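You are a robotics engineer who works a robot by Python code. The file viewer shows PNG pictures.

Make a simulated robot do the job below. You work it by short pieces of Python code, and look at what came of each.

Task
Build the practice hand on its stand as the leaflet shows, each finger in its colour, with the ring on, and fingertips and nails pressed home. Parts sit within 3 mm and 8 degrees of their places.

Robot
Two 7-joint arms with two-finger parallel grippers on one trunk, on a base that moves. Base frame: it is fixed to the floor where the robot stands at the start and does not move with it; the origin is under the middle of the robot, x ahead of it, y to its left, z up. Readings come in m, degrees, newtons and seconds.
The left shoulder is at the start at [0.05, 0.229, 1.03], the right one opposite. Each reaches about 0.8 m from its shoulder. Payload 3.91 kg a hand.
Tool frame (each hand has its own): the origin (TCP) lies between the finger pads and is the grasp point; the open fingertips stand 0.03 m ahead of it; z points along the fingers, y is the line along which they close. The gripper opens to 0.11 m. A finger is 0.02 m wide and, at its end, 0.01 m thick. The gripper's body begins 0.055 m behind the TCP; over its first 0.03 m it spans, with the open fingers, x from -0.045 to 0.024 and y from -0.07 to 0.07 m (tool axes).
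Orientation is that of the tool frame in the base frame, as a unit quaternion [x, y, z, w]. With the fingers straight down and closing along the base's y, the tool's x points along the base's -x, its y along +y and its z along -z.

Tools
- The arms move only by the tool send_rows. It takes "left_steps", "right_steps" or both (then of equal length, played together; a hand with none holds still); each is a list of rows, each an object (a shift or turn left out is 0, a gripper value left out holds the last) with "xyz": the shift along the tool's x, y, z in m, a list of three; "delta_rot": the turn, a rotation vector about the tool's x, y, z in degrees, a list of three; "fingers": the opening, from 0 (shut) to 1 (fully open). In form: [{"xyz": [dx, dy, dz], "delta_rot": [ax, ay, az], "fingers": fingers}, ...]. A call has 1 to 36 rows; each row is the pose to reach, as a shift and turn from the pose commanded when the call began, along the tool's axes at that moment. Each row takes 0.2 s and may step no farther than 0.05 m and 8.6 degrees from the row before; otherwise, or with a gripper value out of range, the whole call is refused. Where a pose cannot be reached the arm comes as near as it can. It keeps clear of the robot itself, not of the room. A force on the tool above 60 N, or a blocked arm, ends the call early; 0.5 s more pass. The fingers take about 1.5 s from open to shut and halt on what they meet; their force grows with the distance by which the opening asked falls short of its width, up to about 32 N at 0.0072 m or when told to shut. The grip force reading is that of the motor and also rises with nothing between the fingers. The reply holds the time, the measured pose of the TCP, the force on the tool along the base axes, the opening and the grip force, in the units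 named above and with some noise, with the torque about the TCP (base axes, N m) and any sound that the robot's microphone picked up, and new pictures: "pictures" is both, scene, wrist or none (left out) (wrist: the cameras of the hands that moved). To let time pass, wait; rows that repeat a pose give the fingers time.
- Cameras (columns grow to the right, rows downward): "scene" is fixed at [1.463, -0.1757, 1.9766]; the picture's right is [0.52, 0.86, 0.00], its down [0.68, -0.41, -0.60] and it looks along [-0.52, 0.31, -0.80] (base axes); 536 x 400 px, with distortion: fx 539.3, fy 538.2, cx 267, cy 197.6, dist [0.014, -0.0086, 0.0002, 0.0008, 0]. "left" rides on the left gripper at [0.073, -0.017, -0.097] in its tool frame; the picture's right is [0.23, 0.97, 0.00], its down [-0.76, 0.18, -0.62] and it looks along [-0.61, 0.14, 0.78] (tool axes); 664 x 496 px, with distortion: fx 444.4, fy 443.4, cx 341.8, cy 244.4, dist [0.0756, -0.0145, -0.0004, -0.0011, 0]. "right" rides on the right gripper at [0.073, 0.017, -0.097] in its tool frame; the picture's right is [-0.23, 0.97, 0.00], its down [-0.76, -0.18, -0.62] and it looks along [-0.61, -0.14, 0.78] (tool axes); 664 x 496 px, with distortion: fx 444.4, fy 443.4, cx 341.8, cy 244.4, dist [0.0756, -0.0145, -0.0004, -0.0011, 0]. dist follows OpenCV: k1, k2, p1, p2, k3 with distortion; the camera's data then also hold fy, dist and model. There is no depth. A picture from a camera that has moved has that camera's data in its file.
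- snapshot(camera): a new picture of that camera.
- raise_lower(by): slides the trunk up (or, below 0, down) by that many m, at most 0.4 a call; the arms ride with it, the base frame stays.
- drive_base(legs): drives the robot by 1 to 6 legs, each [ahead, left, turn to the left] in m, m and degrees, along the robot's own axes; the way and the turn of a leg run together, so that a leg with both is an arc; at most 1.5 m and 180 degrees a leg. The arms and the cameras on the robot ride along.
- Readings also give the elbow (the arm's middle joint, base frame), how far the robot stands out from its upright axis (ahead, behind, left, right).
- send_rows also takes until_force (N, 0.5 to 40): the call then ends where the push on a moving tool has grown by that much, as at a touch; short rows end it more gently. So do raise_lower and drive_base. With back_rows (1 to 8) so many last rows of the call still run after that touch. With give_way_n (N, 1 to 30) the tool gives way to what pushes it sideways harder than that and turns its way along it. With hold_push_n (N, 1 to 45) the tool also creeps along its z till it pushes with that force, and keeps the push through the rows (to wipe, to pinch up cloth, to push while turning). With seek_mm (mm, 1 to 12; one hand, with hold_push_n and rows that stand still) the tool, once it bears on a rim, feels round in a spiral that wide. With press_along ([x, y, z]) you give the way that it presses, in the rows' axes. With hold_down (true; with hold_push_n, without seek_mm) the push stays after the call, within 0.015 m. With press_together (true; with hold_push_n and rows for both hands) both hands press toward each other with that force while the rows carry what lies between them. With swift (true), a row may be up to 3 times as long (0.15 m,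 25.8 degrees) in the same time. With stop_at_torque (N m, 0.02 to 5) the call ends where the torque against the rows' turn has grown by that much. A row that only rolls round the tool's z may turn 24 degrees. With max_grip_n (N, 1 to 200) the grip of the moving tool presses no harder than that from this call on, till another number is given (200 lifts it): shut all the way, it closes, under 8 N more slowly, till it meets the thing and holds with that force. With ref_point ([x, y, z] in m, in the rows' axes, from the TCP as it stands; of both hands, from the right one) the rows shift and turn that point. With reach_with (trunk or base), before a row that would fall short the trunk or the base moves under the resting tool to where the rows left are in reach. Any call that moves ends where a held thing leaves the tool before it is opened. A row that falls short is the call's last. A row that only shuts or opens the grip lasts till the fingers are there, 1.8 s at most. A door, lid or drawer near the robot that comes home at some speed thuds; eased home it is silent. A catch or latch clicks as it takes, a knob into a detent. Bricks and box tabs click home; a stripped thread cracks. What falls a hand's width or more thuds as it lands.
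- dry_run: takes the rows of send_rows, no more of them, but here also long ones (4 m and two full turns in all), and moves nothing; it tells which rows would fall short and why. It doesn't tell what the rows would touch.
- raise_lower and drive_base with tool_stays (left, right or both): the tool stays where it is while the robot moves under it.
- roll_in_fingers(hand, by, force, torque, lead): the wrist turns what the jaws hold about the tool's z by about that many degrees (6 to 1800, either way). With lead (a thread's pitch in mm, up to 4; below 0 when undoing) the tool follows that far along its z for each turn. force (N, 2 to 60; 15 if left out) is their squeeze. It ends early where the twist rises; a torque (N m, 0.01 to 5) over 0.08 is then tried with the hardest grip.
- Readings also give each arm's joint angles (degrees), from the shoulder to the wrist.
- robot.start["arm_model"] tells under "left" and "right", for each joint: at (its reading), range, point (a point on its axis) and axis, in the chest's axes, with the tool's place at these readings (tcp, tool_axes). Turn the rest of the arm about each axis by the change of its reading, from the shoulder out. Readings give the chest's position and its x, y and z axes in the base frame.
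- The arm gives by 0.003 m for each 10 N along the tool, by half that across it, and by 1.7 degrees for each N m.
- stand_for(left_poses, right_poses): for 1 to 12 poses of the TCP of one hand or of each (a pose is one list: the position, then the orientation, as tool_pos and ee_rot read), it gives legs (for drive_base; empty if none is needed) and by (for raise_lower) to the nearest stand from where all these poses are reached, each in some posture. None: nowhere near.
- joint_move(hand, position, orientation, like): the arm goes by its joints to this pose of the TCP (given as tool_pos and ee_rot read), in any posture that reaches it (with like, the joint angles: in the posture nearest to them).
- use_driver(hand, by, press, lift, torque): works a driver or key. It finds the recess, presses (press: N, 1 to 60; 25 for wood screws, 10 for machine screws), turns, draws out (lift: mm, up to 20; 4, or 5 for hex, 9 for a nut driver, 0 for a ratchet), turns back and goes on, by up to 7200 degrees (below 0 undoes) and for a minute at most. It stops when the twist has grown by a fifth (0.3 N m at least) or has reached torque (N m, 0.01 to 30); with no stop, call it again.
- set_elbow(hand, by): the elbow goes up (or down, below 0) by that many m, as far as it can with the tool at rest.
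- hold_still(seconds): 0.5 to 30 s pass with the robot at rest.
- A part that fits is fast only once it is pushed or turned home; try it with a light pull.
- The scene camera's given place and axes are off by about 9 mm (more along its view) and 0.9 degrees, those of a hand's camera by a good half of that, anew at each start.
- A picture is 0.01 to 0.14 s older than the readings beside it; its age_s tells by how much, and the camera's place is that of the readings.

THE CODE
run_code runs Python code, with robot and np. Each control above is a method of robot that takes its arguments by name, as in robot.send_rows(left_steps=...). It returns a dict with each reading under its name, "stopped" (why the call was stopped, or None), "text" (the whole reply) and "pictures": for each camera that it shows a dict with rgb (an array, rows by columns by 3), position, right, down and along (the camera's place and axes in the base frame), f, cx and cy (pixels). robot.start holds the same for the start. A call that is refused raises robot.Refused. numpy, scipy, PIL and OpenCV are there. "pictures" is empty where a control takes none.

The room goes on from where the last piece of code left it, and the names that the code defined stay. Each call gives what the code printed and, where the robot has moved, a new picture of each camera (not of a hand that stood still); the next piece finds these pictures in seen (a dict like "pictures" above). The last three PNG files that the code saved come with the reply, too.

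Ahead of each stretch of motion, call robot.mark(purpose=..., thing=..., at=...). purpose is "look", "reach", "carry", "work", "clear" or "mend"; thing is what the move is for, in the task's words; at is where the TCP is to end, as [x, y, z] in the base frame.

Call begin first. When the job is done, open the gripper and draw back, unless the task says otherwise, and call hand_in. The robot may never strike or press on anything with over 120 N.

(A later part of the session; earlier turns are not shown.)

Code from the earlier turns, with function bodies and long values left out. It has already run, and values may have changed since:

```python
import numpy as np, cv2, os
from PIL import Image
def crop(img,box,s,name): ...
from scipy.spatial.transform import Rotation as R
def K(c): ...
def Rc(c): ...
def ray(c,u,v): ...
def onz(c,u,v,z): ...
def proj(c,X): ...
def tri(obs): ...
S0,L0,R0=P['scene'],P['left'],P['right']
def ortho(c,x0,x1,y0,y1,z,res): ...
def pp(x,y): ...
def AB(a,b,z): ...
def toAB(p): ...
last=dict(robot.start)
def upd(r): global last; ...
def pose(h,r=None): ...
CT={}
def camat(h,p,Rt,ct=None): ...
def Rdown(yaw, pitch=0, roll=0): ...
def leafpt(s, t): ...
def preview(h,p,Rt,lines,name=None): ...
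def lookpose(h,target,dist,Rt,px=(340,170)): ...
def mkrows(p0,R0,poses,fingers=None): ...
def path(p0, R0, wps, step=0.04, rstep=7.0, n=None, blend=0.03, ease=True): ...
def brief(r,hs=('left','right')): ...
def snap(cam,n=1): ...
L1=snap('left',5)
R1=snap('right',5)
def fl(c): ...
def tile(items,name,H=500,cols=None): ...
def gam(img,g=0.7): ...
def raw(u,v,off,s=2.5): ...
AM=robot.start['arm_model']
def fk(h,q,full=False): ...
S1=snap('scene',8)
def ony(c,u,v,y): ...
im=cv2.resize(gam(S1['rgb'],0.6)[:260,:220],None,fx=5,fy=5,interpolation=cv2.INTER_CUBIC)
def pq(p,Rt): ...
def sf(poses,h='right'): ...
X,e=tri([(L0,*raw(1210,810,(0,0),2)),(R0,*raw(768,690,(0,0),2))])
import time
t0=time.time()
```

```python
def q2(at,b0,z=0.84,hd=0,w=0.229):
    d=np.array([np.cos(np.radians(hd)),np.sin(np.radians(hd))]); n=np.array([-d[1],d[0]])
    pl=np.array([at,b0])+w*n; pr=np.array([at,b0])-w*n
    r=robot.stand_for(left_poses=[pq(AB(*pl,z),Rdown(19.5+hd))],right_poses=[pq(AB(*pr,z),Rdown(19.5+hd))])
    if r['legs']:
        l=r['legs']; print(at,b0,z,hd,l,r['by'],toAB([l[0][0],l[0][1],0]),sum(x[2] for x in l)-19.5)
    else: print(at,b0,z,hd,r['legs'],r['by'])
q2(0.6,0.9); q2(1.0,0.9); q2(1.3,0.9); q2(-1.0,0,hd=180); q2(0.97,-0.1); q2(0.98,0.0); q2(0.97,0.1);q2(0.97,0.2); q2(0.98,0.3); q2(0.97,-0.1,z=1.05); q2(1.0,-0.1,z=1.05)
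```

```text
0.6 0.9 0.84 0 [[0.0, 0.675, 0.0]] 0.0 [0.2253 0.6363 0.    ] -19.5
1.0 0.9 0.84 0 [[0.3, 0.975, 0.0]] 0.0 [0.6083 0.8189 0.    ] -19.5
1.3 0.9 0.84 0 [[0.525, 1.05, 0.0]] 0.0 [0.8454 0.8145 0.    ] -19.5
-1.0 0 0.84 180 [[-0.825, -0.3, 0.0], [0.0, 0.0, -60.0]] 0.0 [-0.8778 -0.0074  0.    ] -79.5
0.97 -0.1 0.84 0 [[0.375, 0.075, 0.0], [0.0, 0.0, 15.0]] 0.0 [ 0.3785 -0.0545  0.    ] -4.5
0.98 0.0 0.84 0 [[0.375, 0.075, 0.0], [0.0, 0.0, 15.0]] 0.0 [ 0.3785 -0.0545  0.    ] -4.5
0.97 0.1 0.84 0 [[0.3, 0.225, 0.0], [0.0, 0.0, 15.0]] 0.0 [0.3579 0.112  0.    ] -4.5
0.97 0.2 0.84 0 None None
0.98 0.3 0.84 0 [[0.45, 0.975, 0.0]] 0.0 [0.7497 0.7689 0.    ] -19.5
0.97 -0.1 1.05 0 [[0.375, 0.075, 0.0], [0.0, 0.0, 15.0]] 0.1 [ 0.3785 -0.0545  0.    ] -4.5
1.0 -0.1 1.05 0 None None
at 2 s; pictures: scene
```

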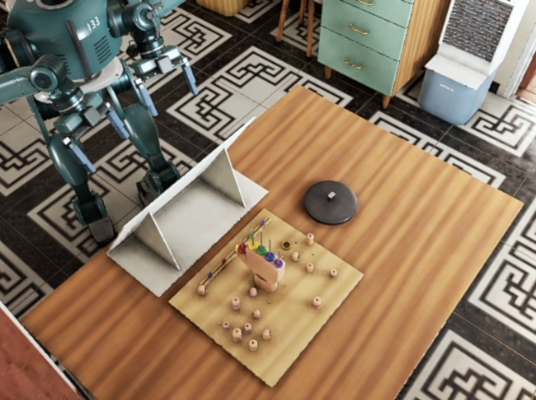

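```python
from scipy.optimize import least_squares
def ik(h,p,Rt,q0,w=0.0005):
    rng=np.array(AM[h]['range']); q0=np.clip(np.array(q0,float),rng[:,0]+1,rng[:,1]-1); mid=rng.mean(1); half=(rng[:,1]-rng[:,0])/2
    def f(q):
        pp_,Rr=fk(h,q); return np.concatenate([(pp_-p)*10,R.from_matrix(Rt.T@Rr).as_rotvec()*2,w*10*(q-q0)/60,0.01*((q-mid)/half)**5])
    s=least_squares(f,q0,bounds=(rng[:,0],rng[:,1]),max_nfev=60)
    pp_,Rr=fk(h,s.x); return s.x,np.linalg.norm(pp_-p),np.degrees(R.from_matrix(Rt.T@Rr).magnitude())
def tochest(p,Rt,ax,hd,zc):
    Rb=R.from_euler('z',hd,degrees=True).as_matrix(); return Rb.T@(p-np.array([ax[0],ax[1],zc])),Rb.T@Rt
# part positions from the scene picture
parts0={}
for n,(u,v,z) in dict(y1=(800,330,.825),y2=(798,475,.812),b2=(917,508,.812),r1=(835,650,.818),b1=(430,650,.825),p2=(380,773,.808),p1=(488,780,.818),g1=(435,805,.83),g2=(515,862,.815),tg=(728,428,.81),tr=(260,598,.81),tb=(514,605,.81),tp=(533,718,.81),ty=(585,818,.81),ring=(683,375,.795),np_=(563,262,.81),nb=(300,523,.81)).items():
    parts0[n]=toAB(onz(S0,150+u/5-0.5,170+v/5-0.5,z)); print(n,parts0[n])
for h_,ab in ((30,(1.50,0.06)),(45,(1.52,0.04))):
    hd=199.5-h_; ax=AB(*ab,0); print('h',h_)
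    for nm,pt in dict(tr=(0.815,-0.29,0.83),nb=(0.79,-0.26,0.84),np_=(0.79,-0.02,0.84),g2=(1.03,-0.28,0.83),b2=(1.03,-0.02,0.83),st=(0.896,0.21,1.05),st2=(0.896,0.08,0.95)).items():
        for yaw in (109.5,289.5):
            p,Rt=tochest(AB(*pt),Rdown(yaw),ax,hd,1.15)
            best=None
            for j7 in(-100,0,100):
                q,e,er=ik('left',p,Rt,[70,40,-70,50,-60,80,j7])
                if best is None or e+er/100<best[1]+best[2]/100-1e-4: best=(q,e,er)
            q,e,er=best
            print(nm,yaw,np.round(q),round(e,4),round(er,1),'reach',round(np.linalg.norm(p+[0,0,.19]-[.05,.229,0]),3))
```

```text
y1 [ 0.929  -0.0093  0.825 ]
y2 [ 0.9749 -0.0711  0.812 ]
b2 [ 1.031  -0.0489  0.812 ]
r1 [ 1.0466 -0.1387  0.818 ]
b1 [ 0.9022 -0.2623  0.825 ]
p2 [ 0.9194 -0.3177  0.808 ]
p1 [ 0.9632 -0.2918  0.818 ]
g1 [ 0.9563 -0.3197  0.83  ]
g2 [ 0.9971 -0.3128  0.815 ]
tg [ 0.9311 -0.0707  0.81  ]
tr [ 0.8156 -0.2886  0.81  ]
tb [ 0.9121 -0.2139  0.81  ]
tp [ 0.9568 -0.2527  0.81  ]
ty [ 1.0067 -0.2752  0.81  ]
ring [ 0.8888 -0.0529  0.795 ]
np_ [ 0.8027 -0.0458  0.81  ]
nb [ 0.8025 -0.2466  0.81  ]
h 30
tr 109.5 [ 66.  71. -83.  49. -86.  73.  97.] 0.0 0.0 reach 0.571
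tr 289.5 [ 66.  71. -82.  49. -86.  74. -83.] 0.0 0.0 reach 0.571
nb 109.5 [ 71.  64. -85.  42. -86.  76.  97.] 0.0 0.0 reach 0.584
nb 289.5 [ 71.  64. -84.  42. -87.  76. -83.] 0.0 0.0 reach 0.584
np_ 109.5 [ 77.  44. -89.  48. -92.  77. 125.] 0.0 0.0 reach 0.573
np_ 289.5 [ 77.  44. -89.  48. -91.  77. -55.] 0.0 0.0 reach 0.573
g2 109.5 [ -44.  140.  -43.  111. -149.  -15. -146.] 0.0 0.0 reach 0.377
g2 289.5 [ 54. 107. -89. 111. -93.  55. -55.] 0.0 0.0 reach 0.377
b2 109.5 [  38.   66.  -55.  118. -113.   86.  166.] 0.0 0.0 reach 0.351
b2 289.5 [  60.   70.  -81.  117. -108.   78.  -11.] 0.0 0.0 reach 0.351
st 109.5 [ 107.   20. -108.   56.  -70.   90.  153.] 0.0 0.0 reach 0.558
st 289.5 [ 104.   21. -101.   56.  -75.   93.  -26.] 0.0 0.0 reach 0.558
st2 109.5 [ 91.  47. -94.  82. -89.  87. 155.] 0.0 0.0 reach 0.486
st2 289.5 [ 91.  47. -93.  82. -89.  88. -25.] 0.0 0.0 reach 0.486
h 45
tr 109.5 [ 53.  90. -84.  54. -70.  65.  95.] 0.0 0.0 reach 0.562
tr 289.5 [ 53.  90. -84.  54. -70.  65. -85.] 0.0 0.0 reach 0.562
nb 109.5 [ 58.  84. -82.  48. -76.  70.  96.] 0.0 0.0 reach 0.573
nb 289.5 [ 57.  84. -81.  48. -76.  71. -84.] 0.0 0.0 reach 0.573
np_ 109.5 [ 70.  66. -83.  59. -91.  76. 128.] 0.0 0.0 reach 0.55
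np_ 289.5 [ 70.  66. -83.  59. -91.  76. -52.] 0.0 0.0 reach 0.55
g2 109.5 [ -27.  129.  -67.  112. -147.  -14. -153.] 0.0 0.0 reach 0.374
g2 289.5 [ 47. 122. -99. 112. -83.  40. -61.] 0.0 0.0 reach 0.374
b2 109.5 [  54.   89.  -81.  123. -106.   68.  172.] 0.0 0.0 reach 0.327
b2 289.5 [  55.   89.  -82.  123. -106.   68.   -8.] 0.0 0.0 reach 0.327
st 109.5 [ 110.   42. -108.   68.  -75.   92.  159.] 0.0 0.0 reach 0.527
st 289.5 [ 106.   43. -101.   68.  -79.   94.  -21.] 0.0 0.0 reach 0.527
st2 109.5 [ 85.  68. -85.  90. -92.  90. 157.] 0.0 0.0 reach 0.458
st2 289.5 [ 86.  68. -86.  90. -92.  90. -23.] 0.0 0.0 reach 0.458
at 2 s; pictures: none, as the robot has not moved
```

```python
def leg(p0,h0,p1,h1):
    th=np.radians(h1-h0); D=R.from_euler('z',-h0,degrees=True).apply([p1[0]-p0[0],p1[1]-p0[1],0])[:2]
    if abs(th)>1e-6:
        V=np.array([[np.sin(th),-(1-np.cos(th))],[1-np.cos(th),np.sin(th)]])/th; D=np.linalg.solve(V,D)
    return [float(D[0]),float(D[1]),float(h1-h0)]
W1=AB(0.2,0.85,0); W2=AB(0.9,0.86,0)
legs=[leg([0,0],0,W1,0),leg(W1,0,W2,-20)]; print(legs,W2)
robot.mark(purpose='reach',thing='far side of the table, where the parts are in reach',at=[float(x) for x in AB(1.3,0.6,1.18)])
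r=upd(robot.raise_lower(by=0.12)); brief(r)
r=upd(robot.drive_base(legs=legs)); print(r['text'])
```

```text
[[-0.09520753213026956, 0.8680066392751058, 0.0], [0.607403821201932, 0.35520064277008534, -20.0]] [0.5613 1.1111 0.    ]
t 4.1 stopped None
left [0.4737 0.1312 1.1847] q [-0.073, 0.967, 0.019, 0.242] F [0.5, -0.6, 0.7] w 0.1102 g 0.0 j [-45.3, 146.7, 73.0, 103.8, 100.6, -83.3, 75.1] el [0.2485, 0.3816, 1.3368]
right [ 0.5493 -0.0735  1.1836] q [-0.252, 0.937, 0.063, 0.231] F [1.2, -0.3, -0.9] w 0.11 g 0.0 j [107.8, 27.2, -78.5, 83.7, -89.2, 86.4, -151.5] el [0.3215, -0.3528, 1.2401]
time_s: 15.7
left_tool_pos: [1.0282, 1.0954, 1.1849]
left_ee_rot: [0.087, 0.966, -0.021, 0.241]
left_contact_force: [0.7, 0.1, -0.1]
left_moment: [-0.03, -0.02, -0.01]
left_gripper_width: 0.1102
left_finger_force: 0.0
left_joint angles: [-45.2, 146.8, 73.0, 103.7, 100.6, -83.4, 75.1]
left_elbow: [0.8934, 1.4064, 1.3322]
right_tool_pos: [1.0337, 0.8773, 1.1835]
right_ee_rot: [-0.096, 0.966, 0.025, 0.24]
right_contact_force: [-0.9, -0.3, -0.2]
right_moment: [-0.03, 0.02, 0.0]
right_gripper_width: 0.11
right_finger_force: 0.0
right_joint angles: [107.8, 27.1, -78.4, 83.6, -89.2, 86.5, -151.6]
right_elbow: [0.7272, 0.6885, 1.2384]
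trunk travel left (down, up): [-0.369, 0.134]
robot x, y, heading: [0.5401, 1.1254, -18.8]
stands out: [0.601, 0.295, 0.448, 0.421]
chest position: [0.5378, 1.1244, 1.1492]
chest axes: [[0.9466, -0.3223, 0.0003], [0.3223, 0.9466, 0.0001], [-0.0003, 0.0, 1.0]]
at 16 s; pictures: scene, right, left
```

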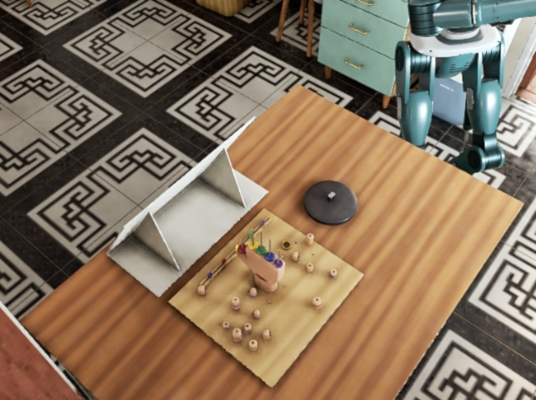

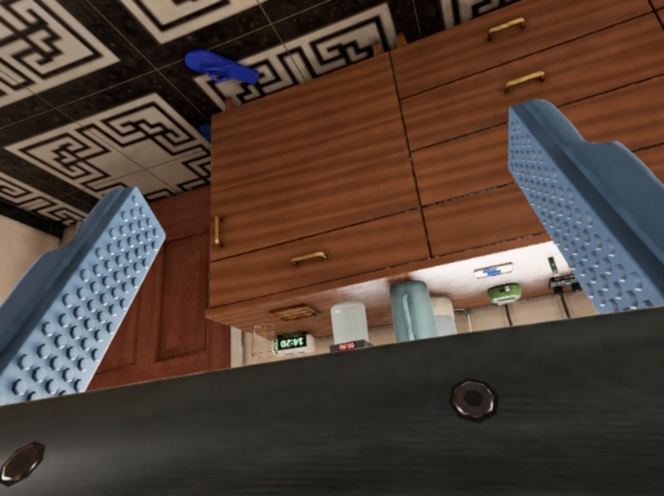

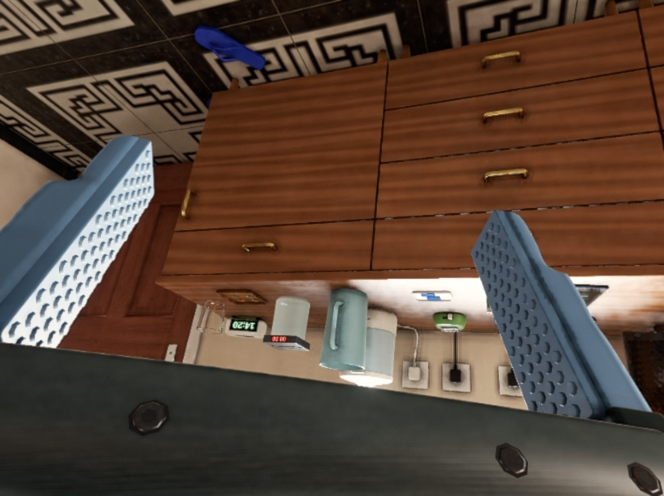

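```python
L2=snap('left',2); R2=snap('right',2)
for n,a_,b_ in [('slipper toe',(196,34),(187,60)),('slipper heel',(264,64),(258,76)),('dresser low corner',(213,93),(212,115)),('dresser top corner',(158,281),(205,315)),('split low',(388,60),(389,53))]:
    X,e=tri([(L2,*a_),(R2,*b_)]); print(n,toAB(X),e, toAB(onz(R2,*b_,0)))
print([toAB(onz(R2,u,0,0)) for u in (0,150,300,450)])
print(toAB([0.5401,1.1254,0]))
def sfq(left=None,right=None):
    kw={}
    if left: kw['left_poses']=left
    if right: kw['right_poses']=right
    r=robot.stand_for(**kw)
    if not r['legs']: print(r['legs'],r['by']); return
    x,y,hd=last['robot x, y, heading']
    for l in r['legs']:
        d=R.from_euler('z',hd,degrees=True).apply([l[0],l[1],0]); x+=d[0];y+=d[1];hd+=l[2]
    print(r['legs'],r['by'],toAB([x,y,0]),'h',(199.5-hd+180)%360-180)
sfq(left=[pq(AB(*p),Rdown(289.5)) for p in [(0.896,0.21,1.05),(0.8,-0.25,0.84),(0.815,-0.29,0.83),(1.03,-0.28,0.83)]])
sfq(left=[pq(AB(*p),Rdown(289.5)) for p in [(0.8,-0.25,0.84),(1.03,-0.28,0.83)]])
```

```text
slipper toe [ 2.1745 -0.2959 -0.0969] [0.0077, 0.0077] [ 2.092  -0.2332  0.    ]
slipper heel [ 2.3462 -0.1043 -0.0933] [0.0105, 0.0105] [ 2.2503 -0.0567  0.    ]
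dresser low corner [ 2.354  -0.316   0.0088] [0.0101, 0.0101] [ 2.3486 -0.3157  0.    ]
dresser top corner [ 2.4478 -0.4042  0.7757] [0.0048, 0.0048] [ 4.5744 -1.92    0.    ]
split low [2.323  0.405  0.0353] [0.0011, 0.0011] [2.3557 0.4022 0.    ]
[array([ 1.729 , -0.5523,  0.    ]), array([ 1.8771, -0.1915,  0.    ]), array([2.0472, 0.2024, 0.    ]), array([2.2428, 0.6271, 0.    ])]
[0.8848 0.8806 0.    ]
[[0.15, -1.125, 0.0], [0.0, 0.0, -30.0]] -0.1 [ 0.3053 -0.0953  0.    ] h -111.69999999999999
[[0.225, -1.2, 0.0], [0.0, 0.0, -30.0]] -0.1 [ 0.3176 -0.2006  0.    ] h -111.69999999999999
at 16 s; pictures: scene
```

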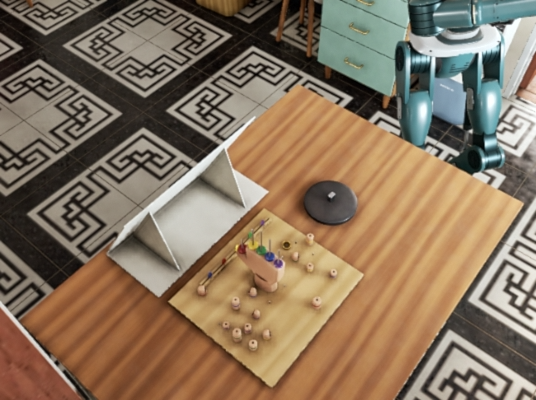

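```python
x,y,hd=last['robot x, y, heading']
Ws=[(AB(1.52,0.82,0),19.5-100),(AB(1.69,0.45,0),19.5-160),(AB(1.62,0.06,0),19.5-212)]
legs=[];p0=[x,y];h0=hd; mins=[]
for w,h1 in Ws:
    l=leg(p0,h0,w,h1); legs.append(l)
    p=np.array(p0[:2],float); hh=h0
    for i in range(50):
        hh+=l[2]/100; p=p+R.from_euler('z',hh,degrees=True).apply([l[0]/50,l[1]/50,0])[:2]; hh+=l[2]/100
        c=np.array([toAB(np.r_[p,0]+R.from_euler('z',hh,degrees=True).apply([fx,fy,0]))[:2] for fx in(-0.295,0,0.24) for fy in(-0.2,0,0.2)])
        d=np.hypot(np.maximum(c[:,0]-1.305,0),np.maximum(c[:,1]-0.469,0)).min(); mins.append((d,c[:,0].max(),c[:,1].max()))
    p0=w;h0=h1
mins=np.array(mins); print(legs,mins[:,0].min(),mins[:,1].max(),mins[:,2].max(),mins[::10,0])
```

```text
[[0.29681588098683553, 0.6006674444058276, -61.7], [0.1823825961919693, 0.38543045303733775, -60.0], [0.02986490066948435, 0.40907627736199986, -52.0]] 0.005483643100157254 2.0459146807866317 1.2949902359847745 [0.1102 0.1462 0.1686 0.1762 0.1687 0.1494 0.1468 0.142  0.1367 0.1311
 0.1271 0.1443 0.1533 0.1068 0.055 ]
at 16 s; pictures: none, as the robot has not moved
```

```python
robot.mark(purpose='reach',thing='far side of the table, where the parts are in reach',at=[float(x) for x in AB(1.15,0.2,1.18)])
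r=upd(robot.drive_base(legs=legs)); print(r['text']); x,y,hd=last['robot x, y, heading']; print(toAB([x,y,0]),(199.5-hd+180)%360-180)
```

```text
time_s: 28.6
left_tool_pos: [1.0312, 0.5647, 1.1848]
left_ee_rot: [0.97, -0.012, -0.243, -0.002]
left_contact_force: [0.5, -0.5, 0.1]
left_moment: [-0.01, 0.0, -0.05]
left_gripper_width: 0.1102
left_finger_force: 0.0
left_joint angles: [-45.2, 146.8, 73.0, 103.7, 100.6, -83.4, 75.1]
left_elbow: [1.2172, 0.2727, 1.3352]
right_tool_pos: [0.9937, 0.7795, 1.1834]
right_ee_rot: [0.955, 0.172, -0.236, 0.043]
right_contact_force: [0.4, 0.0, 0.2]
right_moment: [-0.01, 0.0, 0.02]
right_gripper_width: 0.11
right_finger_force: 0.1
right_joint angles: [107.8, 27.1, -78.4, 83.6, -89.2, 86.4, -151.6]
right_elbow: [1.2679, 1.0173, 1.2424]
trunk travel left (down, up): [-0.369, 0.134]
robot x, y, heading: [1.5213, 0.6132, 170.2]
stands out: [0.601, 0.295, 0.448, 0.421]
chest position: [1.5205, 0.6113, 1.1495]
chest axes: [[-0.985, 0.1725, 0.0], [-0.1725, -0.985, 0.0003], [0.0001, 0.0003, 1.0]]
cut short: leg 1
[1.6387 0.0702 0.    ] 29.30000000000001
at 29 s; pictures: scene, right, left
```

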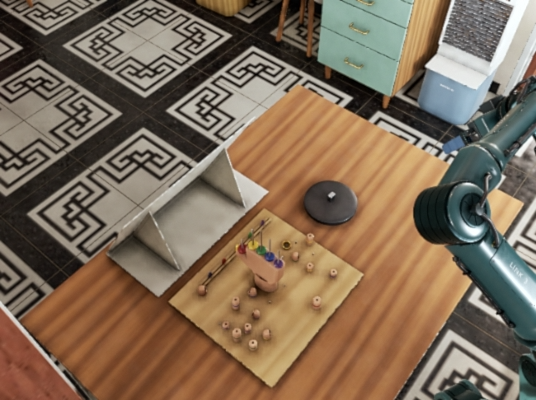

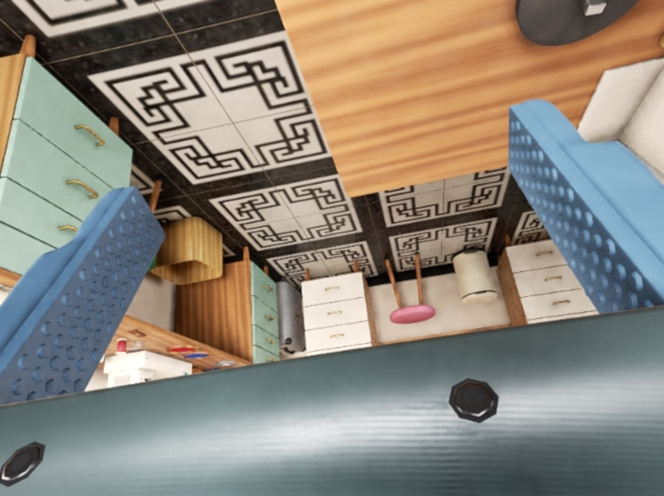

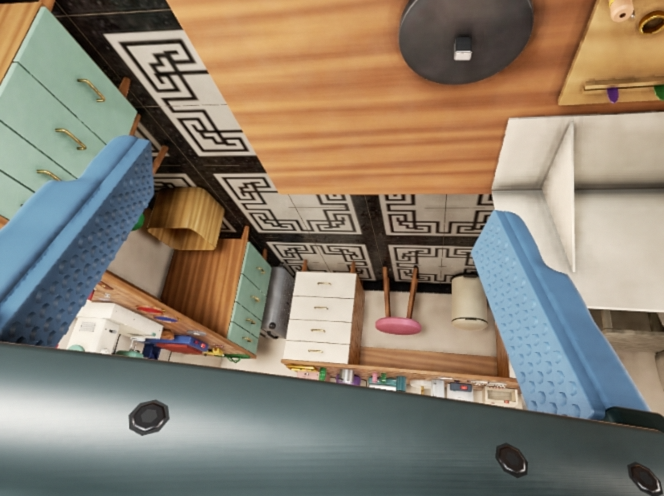

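```python
print(r['stopped'],[ (k,v) for k,v in r.items() if 'cut' in k])
L3=snap('left',4); R3=snap('right',4); S3=snap('scene',4)
sfq(left=[pq(AB(*p),Rdown(289.5)) for p in [(0.896,0.21,1.05),(0.8,-0.25,0.84),(0.815,-0.29,0.83),(1.03,-0.28,0.83)]])
sfq(left=[pq(AB(*p),Rdown(289.5)) for p in [(0.896,0.21,1.05),(0.76,-0.05,0.84)]])
sfq(left=[pq(AB(*p),Rdown(289.5)) for p in [(0.896,0.21,1.05),(0.73,-0.05,0.84)]])
sfq(left=[pq(AB(*p),Rdown(289.5)) for p in [(0.896,0.21,1.05),(0.78,-0.05,0.84)]])
print('corner',toAB(tri([(L3,277,193.5),(R3,349,196.5),(S0,301,85)])[0]),tri([(L3,277,193.5),(R3,349,196.5),(S0,301,85)])[1])
print('leaf',toAB(tri([(L3,509,118),(R3,604,69),(L0,286,274),(S0,268.8,191.6)])[0]),tri([(L3,509,118),(R3,604,69),(L0,286,274),(S0,268.8,191.6)])[1])
print('peg',toAB(tri([(L3,462,55),(L0,360,362),(S0,331.6,194.8)])[0]),tri([(L3,462,55),(L0,360,362),(S0,331.6,194.8)])[1])
for c,u,v in((L3,277,193.5),(R3,349,196.5),(S0,301,85),(L3,509,118),(R3,604,69),(L0,286,274),(S0,268.8,191.6),(S0,523.5,204),(S0,394,399)): print(toAB(onz(c,u,v,0.783)))
Image.fromarray(L3['rgb']).crop((380,0,664,200)).resize((1420,1000),Image.BICUBIC).save('a.png')
```

```text
None [('cut short', 'leg 1')]
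None None
[[1.2, 0.6, 0.0], [0.0, 0.0, 90.0]] 0.0 [0.2986 0.1342 0.    ] h -60.69999999999999
[[1.2, 0.6, 0.0], [0.0, 0.0, 90.0]] 0.0 [0.2986 0.1342 0.    ] h -60.69999999999999
[[1.2, 0.6, 0.0], [0.0, 0.0, 90.0]] 0.0 [0.2986 0.1342 0.    ] h -60.69999999999999
corner [0.542  0.4642 0.7928] [0.0075, 0.005, 0.0042]
leaf [0.7392 0.0565 0.7858] [0.0062, 0.0069, 0.0058, 0.0018]
peg [0.8867 0.133  0.8188] [0.0062, 0.0074, 0.0087]
[0.5116 0.4727 0.783 ]
[0.5319 0.4692 0.783 ]
[0.5399 0.4689 0.783 ]
[0.7265 0.0564 0.783 ]
[0.7454 0.0615 0.783 ]
[0.7425 0.0497 0.783 ]
[0.7394 0.0591 0.783 ]
[1.3044 0.469  0.783 ]
[ 1.3066 -0.2067  0.783 ]
at 29 s; pictures: scene, a.png
```

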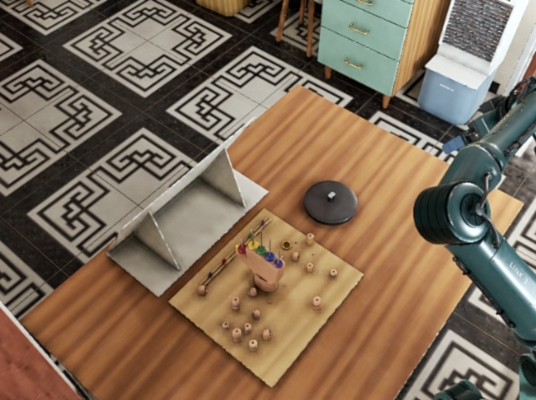

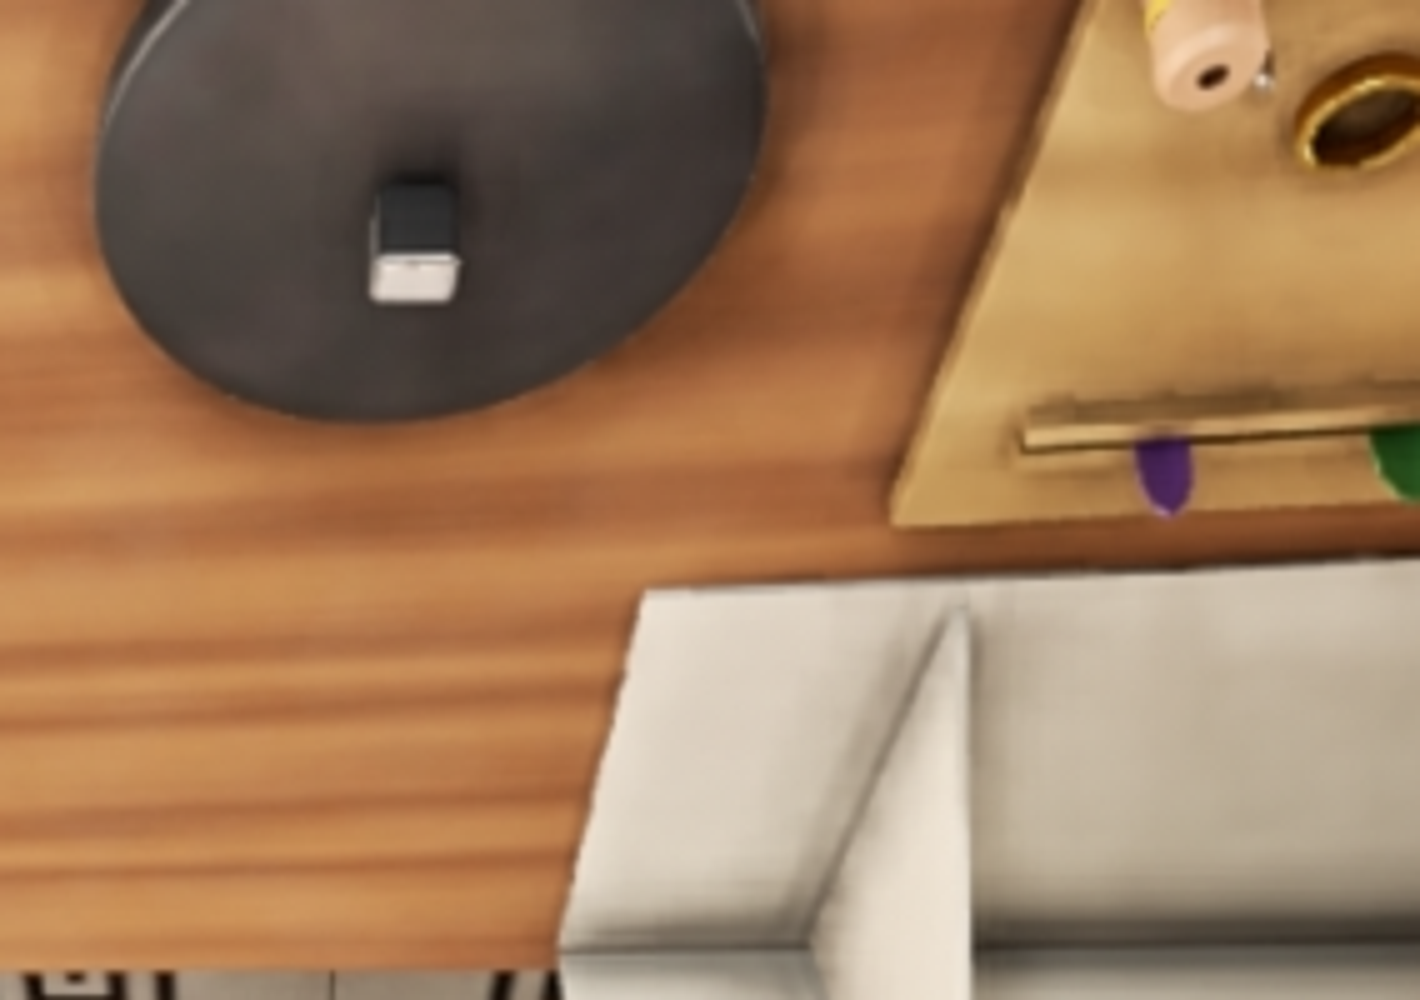

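```python
for at in (0.95,0.9,0.86,0.84,0.82,0.80,0.78):
    for b in (-0.05,-0.25):
        print(at,b,end=' '); sfq(left=[pq(AB(at,b,0.84),Rdown(289.5)),pq(AB(1.2,b,0.9),Rdown(289.5))])
```

```text
0.95 -0.05 [[0.0, 0.0, -15.0]] -0.1 [1.6387 0.0702 0.    ] h 44.30000000000001
0.95 -0.25 [[-0.075, 0.15, 0.0], [0.0, 0.0, -15.0]] -0.1 [ 1.6307 -0.0973  0.    ] h 44.30000000000001
0.9 -0.05 [[0.075, -0.075, 0.0], [0.0, 0.0, -15.0]] -0.1 [1.61   0.1723 0.    ] h 44.30000000000001
0.9 -0.25 [[-0.075, 0.15, 0.0], [0.0, 0.0, -15.0]] -0.1 [ 1.6307 -0.0973  0.    ] h 44.30000000000001
0.86 -0.05 [[0.075, -0.075, 0.0], [0.0, 0.0, -15.0]] -0.1 [1.61   0.1723 0.    ] h 44.30000000000001
0.86 -0.25 [[-0.075, 0.15, 0.0], [0.0, 0.0, -30.0]] 0.0 [ 1.6307 -0.0973  0.    ] h 59.30000000000001
0.84 -0.05 [[0.075, -0.075, 0.0], [0.0, 0.0, -30.0]] -0.1 [1.61   0.1723 0.    ] h 59.30000000000001
0.84 -0.25 [[-0.075, 0.15, 0.0], [0.0, 0.0, -30.0]] -0.2 [ 1.6307 -0.0973  0.    ] h 59.30000000000001
0.82 -0.05 None None
0.82 -0.25 [[-0.15, 0.3, 0.0], [0.0, 0.0, -60.0]] -0.2 [ 1.6227 -0.2648  0.    ] h 89.30000000000001
0.8 -0.05 None None
0.8 -0.25 None None
0.78 -0.05 None None
0.78 -0.25 None None
at 29 s; pictures: scene
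```

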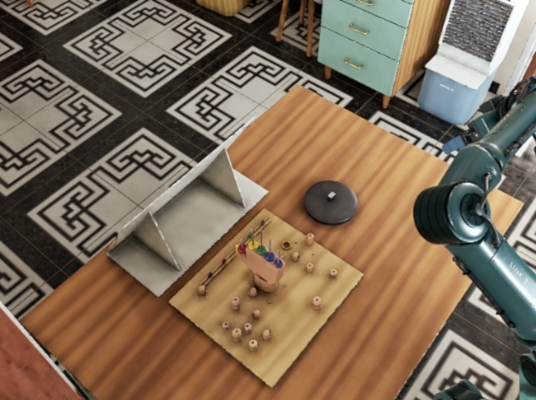

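```python
for at in (1.05,1.0,0.96,0.92,0.88):
    for b in (0.2,0.0,-0.2):
        print(at,b,end=' '); sfq(left=[pq(AB(at,b-0.229,0.9),Rdown(199.5)),pq(AB(1.25,b-0.229,0.95),Rdown(199.5))],right=[pq(AB(at,b+0.229,0.9),Rdown(199.5))])
tile([(gam(S3['rgb'],0.6),(370,170,536,400))],'a.png',H=1000)
```

```text
1.05 0.2 [[0.075, -0.075, 0.0], [0.0, 0.0, 30.0]] 0.0 [1.61   0.1723 0.    ] h -0.6999999999999886
1.05 0.0 [[0.0, 0.0, 30.0]] 0.0 [1.6387 0.0702 0.    ] h -0.6999999999999886
1.05 -0.2 [[-0.15, 0.3, 0.0], [0.0, 0.0, 30.0]] 0.0 [ 1.6227 -0.2648  0.    ] h -0.6999999999999886
1.0 0.2 [[0.075, -0.075, 0.0], [0.0, 0.0, 30.0]] 0.0 [1.61   0.1723 0.    ] h -0.6999999999999886
1.0 0.0 None None
1.0 -0.2 [[-0.15, 0.3, 0.0], [0.0, 0.0, 30.0]] -0.1 [ 1.6227 -0.2648  0.    ] h -0.6999999999999886
0.96 0.2 None None
0.96 0.0 None None
0.96 -0.2 None None
0.92 0.2 None None
0.92 0.0 None None
0.92 -0.2 None None
0.88 0.2 None None
0.88 0.0 None None
0.88 -0.2 None None
at 29 s; pictures: scene, a.png
```

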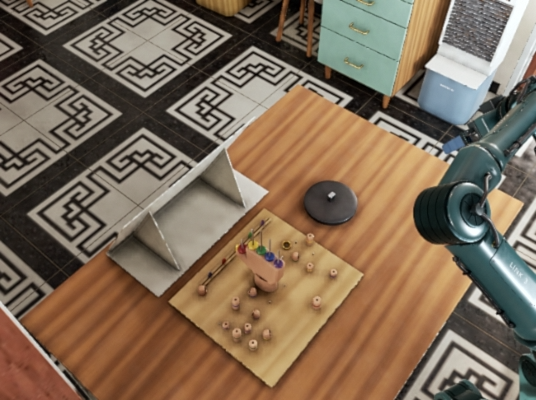

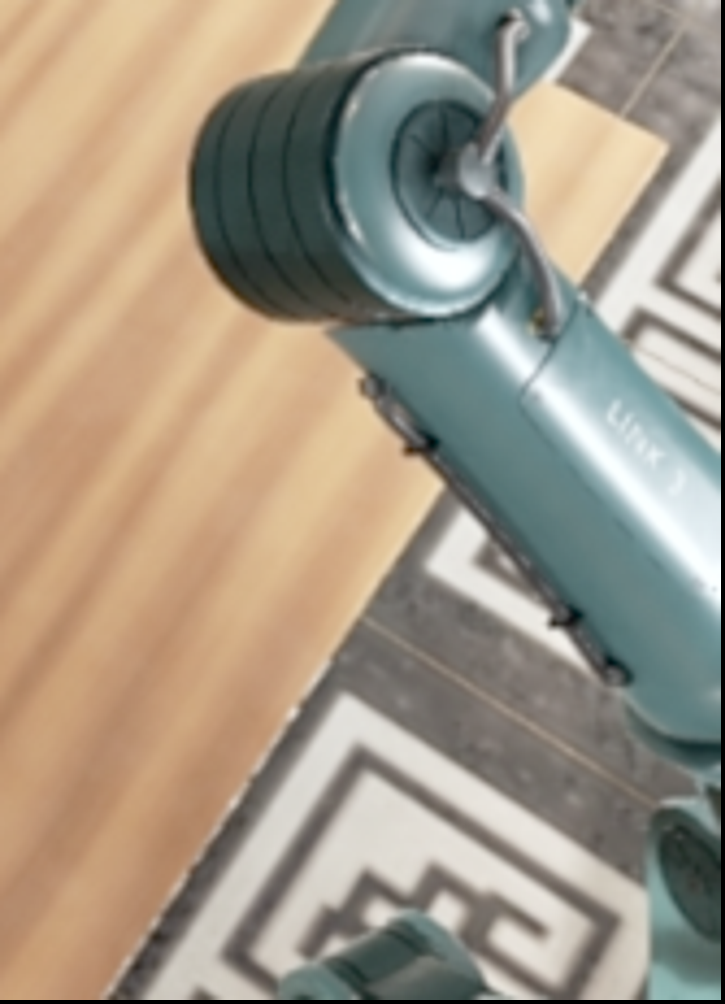

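```python
x,y,hd=last['robot x, y, heading']; Rb=R.from_euler('z',hd,degrees=True).as_matrix()
for z in (0.45,0.55,0.6,0.65):
    for uv in ((434,396),(464,379),(480,394)):
        p=onz(S3,*uv,z); print(z,uv,toAB(p),Rb.T@(p-[x,y,0]))
# knee at start
for z in (0.42,0.48,0.54):
    print('start knee',z,onz(S1,440/5,1040/5,z),onz(S1,820/5,880/5,z),onz(S1,365/5,1040/5,z),onz(S1,895/5,865/5,z))
# real reach by dry run, right arm
p0,R0_=pose('right'); sh=np.array(last['chest position'])+Rb@np.array([0.05,-0.229,0])
for d in (0.58,0.59,0.60,0.605,0.61):
    tgt=sh+Rb@np.array([d,0,0])+[0,0,-0.19]
    print(d,robot.dry_run(right_steps=mkrows(p0,R0_,[(tgt,Rdown(hd))]))['text'])
```

```text
0.45 (434, 396) [ 1.3835 -0.0045  0.45  ] [0.186  0.1901 0.45  ]
0.45 (464, 379) [1.4254 0.0912 0.45  ] [0.1963 0.0861 0.45  ]
0.45 (480, 394) [1.4787 0.0815 0.45  ] [0.1451 0.0685 0.45  ]
0.55 (434, 396) [ 1.3794 -0.047   0.55  ] [0.1688 0.2292 0.55  ]
0.55 (464, 379) [1.4185 0.0424 0.55  ] [0.1784 0.132  0.55  ]
0.55 (480, 394) [1.4683 0.0333 0.55  ] [0.1305 0.1156 0.55  ]
0.6 (434, 396) [ 1.3773 -0.0683  0.6   ] [0.1602 0.2487 0.6   ]
0.6 (464, 379) [1.4151 0.018  0.6   ] [0.1695 0.155  0.6   ]
0.6 (480, 394) [1.4631 0.0092 0.6   ] [0.1233 0.1391 0.6   ]
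0.65 (434, 396) [ 1.3752 -0.0896  0.65  ] [0.1516 0.2683 0.65  ]
0.65 (464, 379) [ 1.4116 -0.0064  0.65  ] [0.1605 0.178  0.65  ]
0.65 (480, 394) [ 1.458  -0.0149  0.65  ] [0.116  0.1626 0.65  ]
start knee 0.42 [ 0.17   -0.1417  0.42  ] [0.1742 0.1513 0.42  ] [ 0.1425 -0.1874  0.42  ] [0.1898 0.2055 0.42  ]
start knee 0.48 [ 0.2198 -0.143   0.48  ] [0.2239 0.1387 0.48  ] [ 0.1934 -0.1869  0.48  ] [0.2389 0.1908 0.48  ]
start knee 0.54 [ 0.2696 -0.1443  0.54  ] [0.2736 0.1261 0.54  ] [ 0.2443 -0.1865  0.54  ] [0.288  0.1761 0.54  ]
0.58 every row is in reach
0.59 every row is in reach
0.6 every row is in reach
0.605 every row is in reach
0.61 every row is in reach
at 29 s; pictures: scene
```

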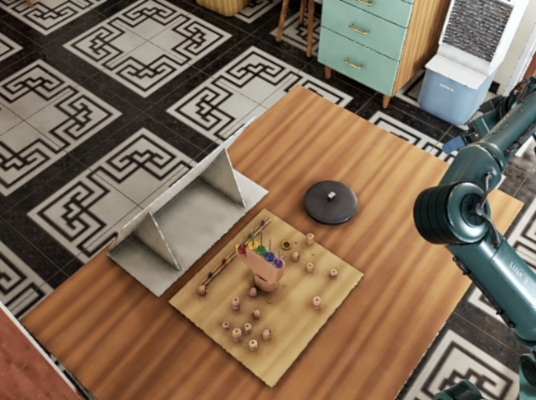

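```python
x,y,hd=last['robot x, y, heading']
l=leg([x,y],hd,AB(1.587,-0.04,0),199.5-60); print(l)
robot.mark(purpose='reach',thing='working stand at the far side of the table',at=[float(v) for v in AB(1.24,0.3,1.18)])
r=upd(robot.drive_base(legs=[l])); print(r['text']); x,y,hd=last['robot x, y, heading']; print(toAB([x,y,0]),(199.5-hd+180)%360-180)
Rb=np.array(last['chest axes']).T; print('shoulder',toAB(np.array(last['chest position'])+Rb@[0.05,0.229,0]))
```

```text
[-0.04113925327485615, 0.11614245816895959, -30.69999999999999]
time_s: 30.7
left_tool_pos: [1.0648, 0.7024, 1.1843]
left_ee_rot: [0.932, -0.269, -0.233, -0.065]
left_contact_force: [0.5, 1.2, -1.0]
left_moment: [0.03, 0.01, -0.01]
left_gripper_width: 0.1102
left_finger_force: 0.1
left_joint angles: [-45.2, 146.8, 73.0, 103.7, 100.6, -83.4, 75.1]
left_elbow: [1.0717, 0.3619, 1.3368]
right_tool_pos: [1.1426, 0.9059, 1.1838]
right_ee_rot: [0.966, -0.09, -0.239, -0.022]
right_contact_force: [0.1, 0.5, -0.3]
right_moment: [0.03, 0.01, 0.0]
right_gripper_width: 0.11
right_finger_force: 0.0
right_joint angles: [107.8, 27.2, -78.4, 83.6, -89.2, 86.4, -151.6]
right_elbow: [1.4984, 0.9662, 1.2379]
trunk travel left (down, up): [-0.369, 0.134]
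robot x, y, heading: [1.5074, 0.4928, 138.8]
stands out: [0.601, 0.295, 0.448, 0.421]
chest position: [1.5105, 0.4908, 1.1492]
chest axes: [[-0.7575, 0.6529, -0.0001], [-0.6529, -0.7575, 0.0004], [0.0002, 0.0003, 1.0]]
[ 1.5854 -0.0386  0.    ] 60.69999999999999
shoulder [ 1.364  -0.1118  1.1493]
at 31 s; pictures: scene, right, left
```

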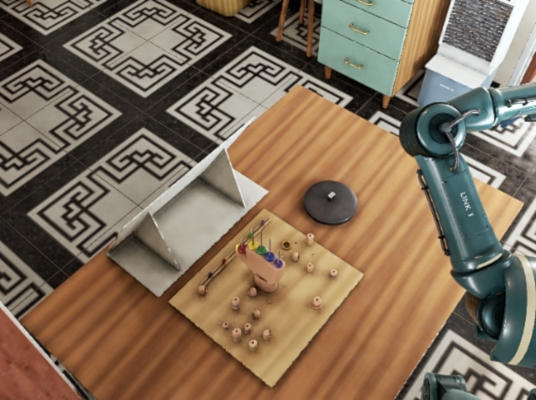

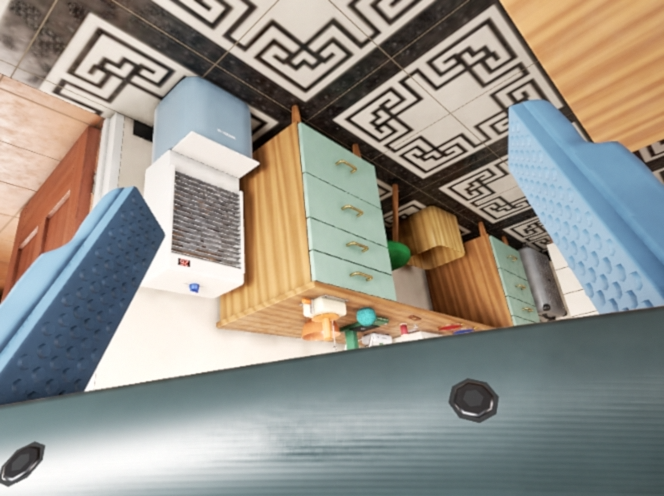

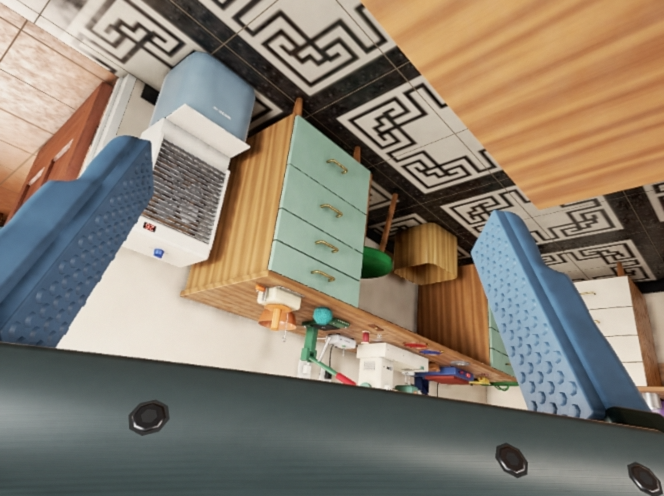

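```python
def sc(u,v): return (150+u/5-0.5,170+v/5-0.5)
print('wrist base',toAB(onz(S0,*sc(580,572),0.792)))
for z in (0.89,0.90,0.91,0.92,0.93):
    print(z,[toAB(onz(S0,*sc(*uv),z))[:2] for uv in ((640,468),(598,432),(557,400),(516,375))])
for z in (0.86,0.87,0.88,0.89): print('red',z,toAB(onz(S0,*sc(460,395),z)))
for z in (0.96,0.98,1.0): print('rodtop green',z,toAB(onz(S0,*sc(559,305),z)))
print(toAB(pose('left')[0]),toAB(pose('right')[0]))
```

```text
wrist base [ 0.9192 -0.1728  0.792 ]
0.89 [array([ 0.9395, -0.1536]), array([ 0.9123, -0.151 ]), array([ 0.8864, -0.1498]), array([ 0.8625, -0.1515])]
0.9 [array([ 0.943 , -0.1582]), array([ 0.9161, -0.1556]), array([ 0.8904, -0.1544]), array([ 0.8668, -0.1561])]
0.91 [array([ 0.9465, -0.1628]), array([ 0.9198, -0.1603]), array([ 0.8944, -0.1591]), array([ 0.871 , -0.1608])]
0.92 [array([ 0.95  , -0.1674]), array([ 0.9236, -0.1649]), array([ 0.8984, -0.1637]), array([ 0.8752, -0.1654])]
0.93 [array([ 0.9535, -0.172 ]), array([ 0.9274, -0.1695]), array([ 0.9024, -0.1683]), array([ 0.8794, -0.17  ])]
red 0.86 [ 0.8364 -0.1635  0.86  ]
red 0.87 [ 0.8407 -0.1679  0.87  ]
red 0.88 [ 0.845  -0.1723  0.88  ]
red 0.89 [ 0.8494 -0.1767  0.89  ]
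rodtop green 0.96 [ 0.8829 -0.1432  0.96  ]
rodtop green 0.98 [ 0.8915 -0.1533  0.98  ]
rodtop green 1.0 [ 0.9001 -0.1633  1.    ]
[1.2382 0.3067 1.1843] [1.3795 0.4725 1.1838]
at 31 s; pictures: none, as the robot has not moved
```

```python
L4=snap('left',4); R4=snap('right',4)
rec=[(L0,[0.3799,0.2935,1.0898],[0,1,0,0]),(L1,[0.4734,0.1316,1.0654],[-0.073,0.967,0.019,0.242]),(L2,[1.0282,1.0954,1.1849],[0.087,0.966,-0.021,0.241]),(L3,[1.0312,0.5647,1.1848],[0.97,-0.012,-0.243,-0.002]),(L4,last['left_tool_pos'],last['left_ee_rot'])]
for c,p,q in rec:
    Rt=R.from_quat(q).as_matrix(); M=Rt.T@Rc(c).T
    print(Rt.T@(c['position']-p), np.degrees(R.from_matrix(CT['left'][1].T@M).as_rotvec()))
rec=[(R0,[0.4134,-0.0479,1.078],[-0.001,1,-0.001,0]),(R1,[0.5498,-0.0744,1.0644],[-0.254,0.937,0.064,0.233]),(R2,[1.0337,0.8773,1.1835],[-0.096,0.966,0.025,0.24]),(R3,[0.9937,0.7795,1.1834],[0.955,0.172,-0.236,0.043]),(R4,last['right_tool_pos'],last['right_ee_rot'])]
for c,p,q in rec:
    Rt=R.from_quat(q).as_matrix(); M=Rt.T@Rc(c).T
    print(Rt.T@(c['position']-p), np.degrees(R.from_matrix(CT['right'][1].T@M).as_rotvec()))
print(repr(L4['position']),L4['right'].tolist(), seen['left']['position'], L4['r']['text'])
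Image.fromarray(gam(L4['rgb'])).crop((0,100,260,380)).resize((1040,1120),Image.BICUBIC).save('a.png')
Image.fromarray(gam(L4['rgb'])).crop((424,170,664,450)).resize((960,1120),Image.BICUBIC).save('b.png')
```

```text
[ 0.0712 -0.0161 -0.096 ] [-0.  0.  0.]
[ 0.0721 -0.0167 -0.0957] [0.1536 0.0235 0.0897]
[ 0.0726 -0.0157 -0.0959] [-0.0211  0.075  -0.046 ]
[ 0.0729 -0.0168 -0.0975] [0.1625 0.027  0.025 ]
[ 0.0741 -0.0181 -0.0985] [ 0.0976 -0.0258 -0.0102]
[ 0.0718  0.0165 -0.0981] [-0.  0.  0.]
[ 0.0739  0.0167 -0.0982] [-0.0795  0.0067 -0.2092]
[ 0.0721  0.015  -0.0991] [ 0.0928 -0.0459 -0.22  ]
[ 0.0725  0.0182 -0.0978] [-0.0239 -0.0277 -0.1407]
[ 0.0731  0.0166 -0.0978] [-0.0957  0.073  -0.0726]
array([1.1691, 0.6585, 1.2364]) [-0.3481, -0.9316, -0.1043] [1.1691 0.6585 1.2364] taken
at 31 s; pictures: a.png, b.png
```

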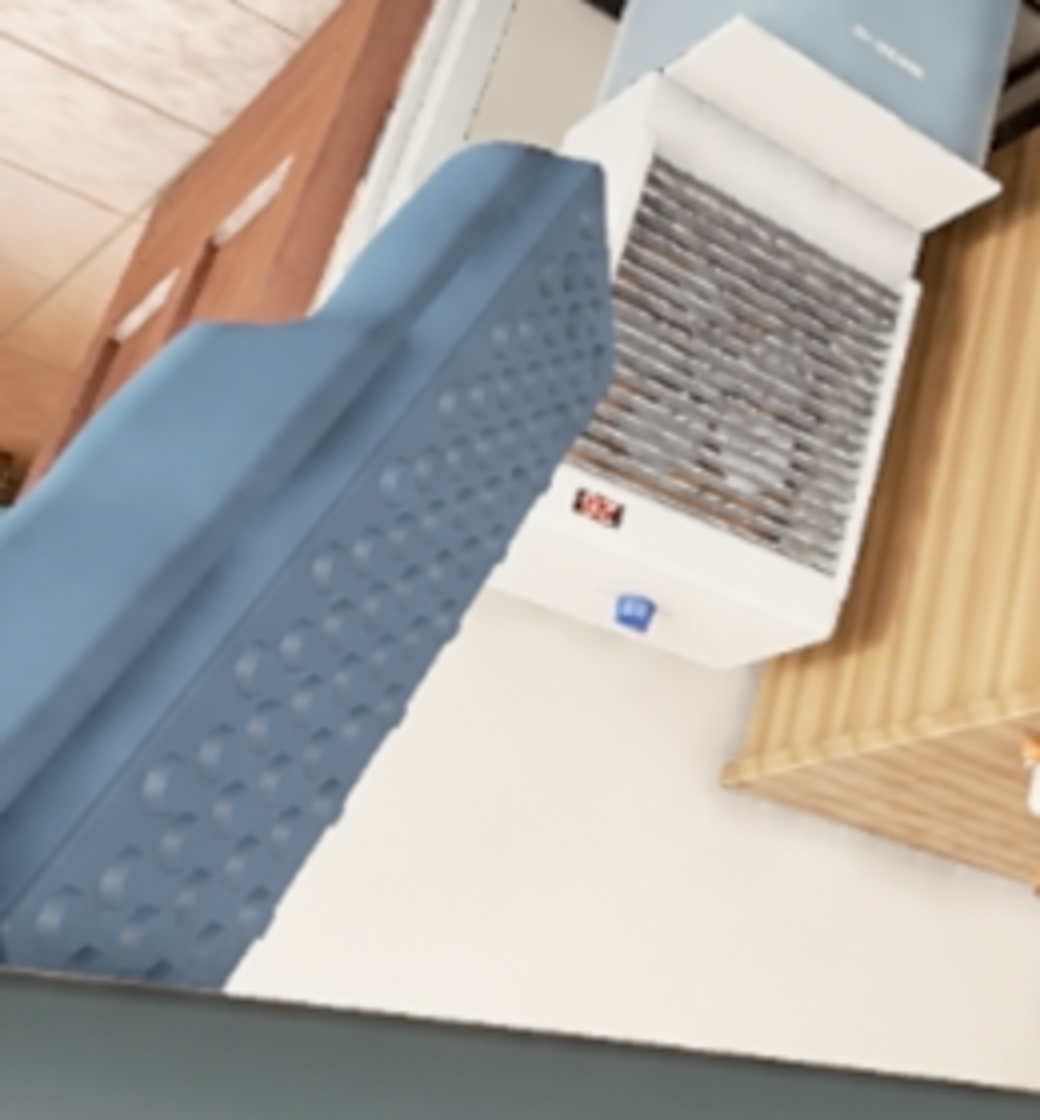

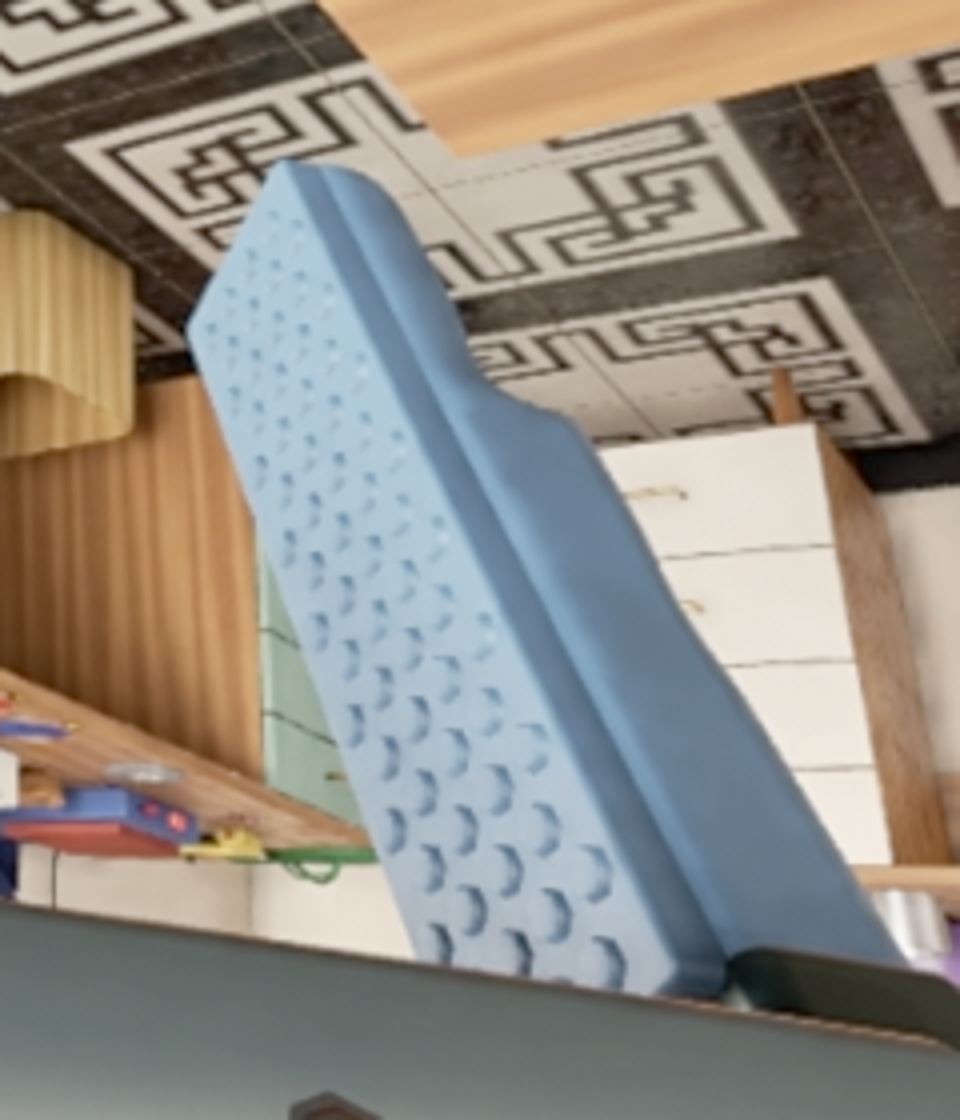

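```python
CT0={}
for h,sg in(('left',-1),('right',1)):
    rec_=[(L0,[0,1,0,0]),(L1,[-0.073,0.967,0.019,0.242]),(L2,[0.087,0.966,-0.021,0.241]),(L3,[0.97,-0.012,-0.243,-0.002]),(L4,last['left_ee_rot'])] if h=='left' else [(R0,[-0.001,1,-0.001,0]),(R1,[-0.254,0.937,0.064,0.233]),(R2,[-0.096,0.966,0.025,0.24]),(R3,[0.955,0.172,-0.236,0.043]),(R4,last['right_ee_rot'])]
    M=R.from_matrix([R.from_quat(q).as_matrix().T@Rc(c).T for c,q in rec_]).mean().as_matrix(); print(M)
    pos=np.array([0.073,0.017*sg,-0.097])
    # the view probably aims at a point on the tool axis
    al=M[:,2]; print('axis crossing z',pos[2]-pos[0]*al[2]/al[0],pos[2]-pos[1]*al[2]/al[1])
    CT0[h]=(pos,M)
cT=camat('left',np.zeros(3),np.eye(3),CT0['left'])
print(proj(cT,[(sx*0.01,sy*0.055,0.03) for sy in(-1,1) for sx in(1,-1)]))
print(np.array([(604,165),(614,385)])/4+[0,100]-0.5, np.array([(282,160),(186,325)])/4+[424,170]-0.5)
```

```text
[[ 0.2284 -0.7611 -0.6071]
 [ 0.9736  0.1789  0.142 ]
 [ 0.0005 -0.6235  0.7818]]
axis crossing z -0.002990718660475622 -0.00339157362261458
[[-0.2278 -0.7616 -0.6067]
 [ 0.9737 -0.1788 -0.1411]
 [-0.001  -0.6229  0.7823]]
axis crossing z -0.002877726955331797 -0.002765898025882063
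[[166.0115 114.4574]
 [167.2249 173.3106]
 [511.2915 188.6942]
 [485.0553 235.6321]]
[[150.5  140.75]
 [153.   195.75]] [[494.   209.5 ]
 [470.   250.75]]
at 31 s; pictures: none, as the robot has not moved
```

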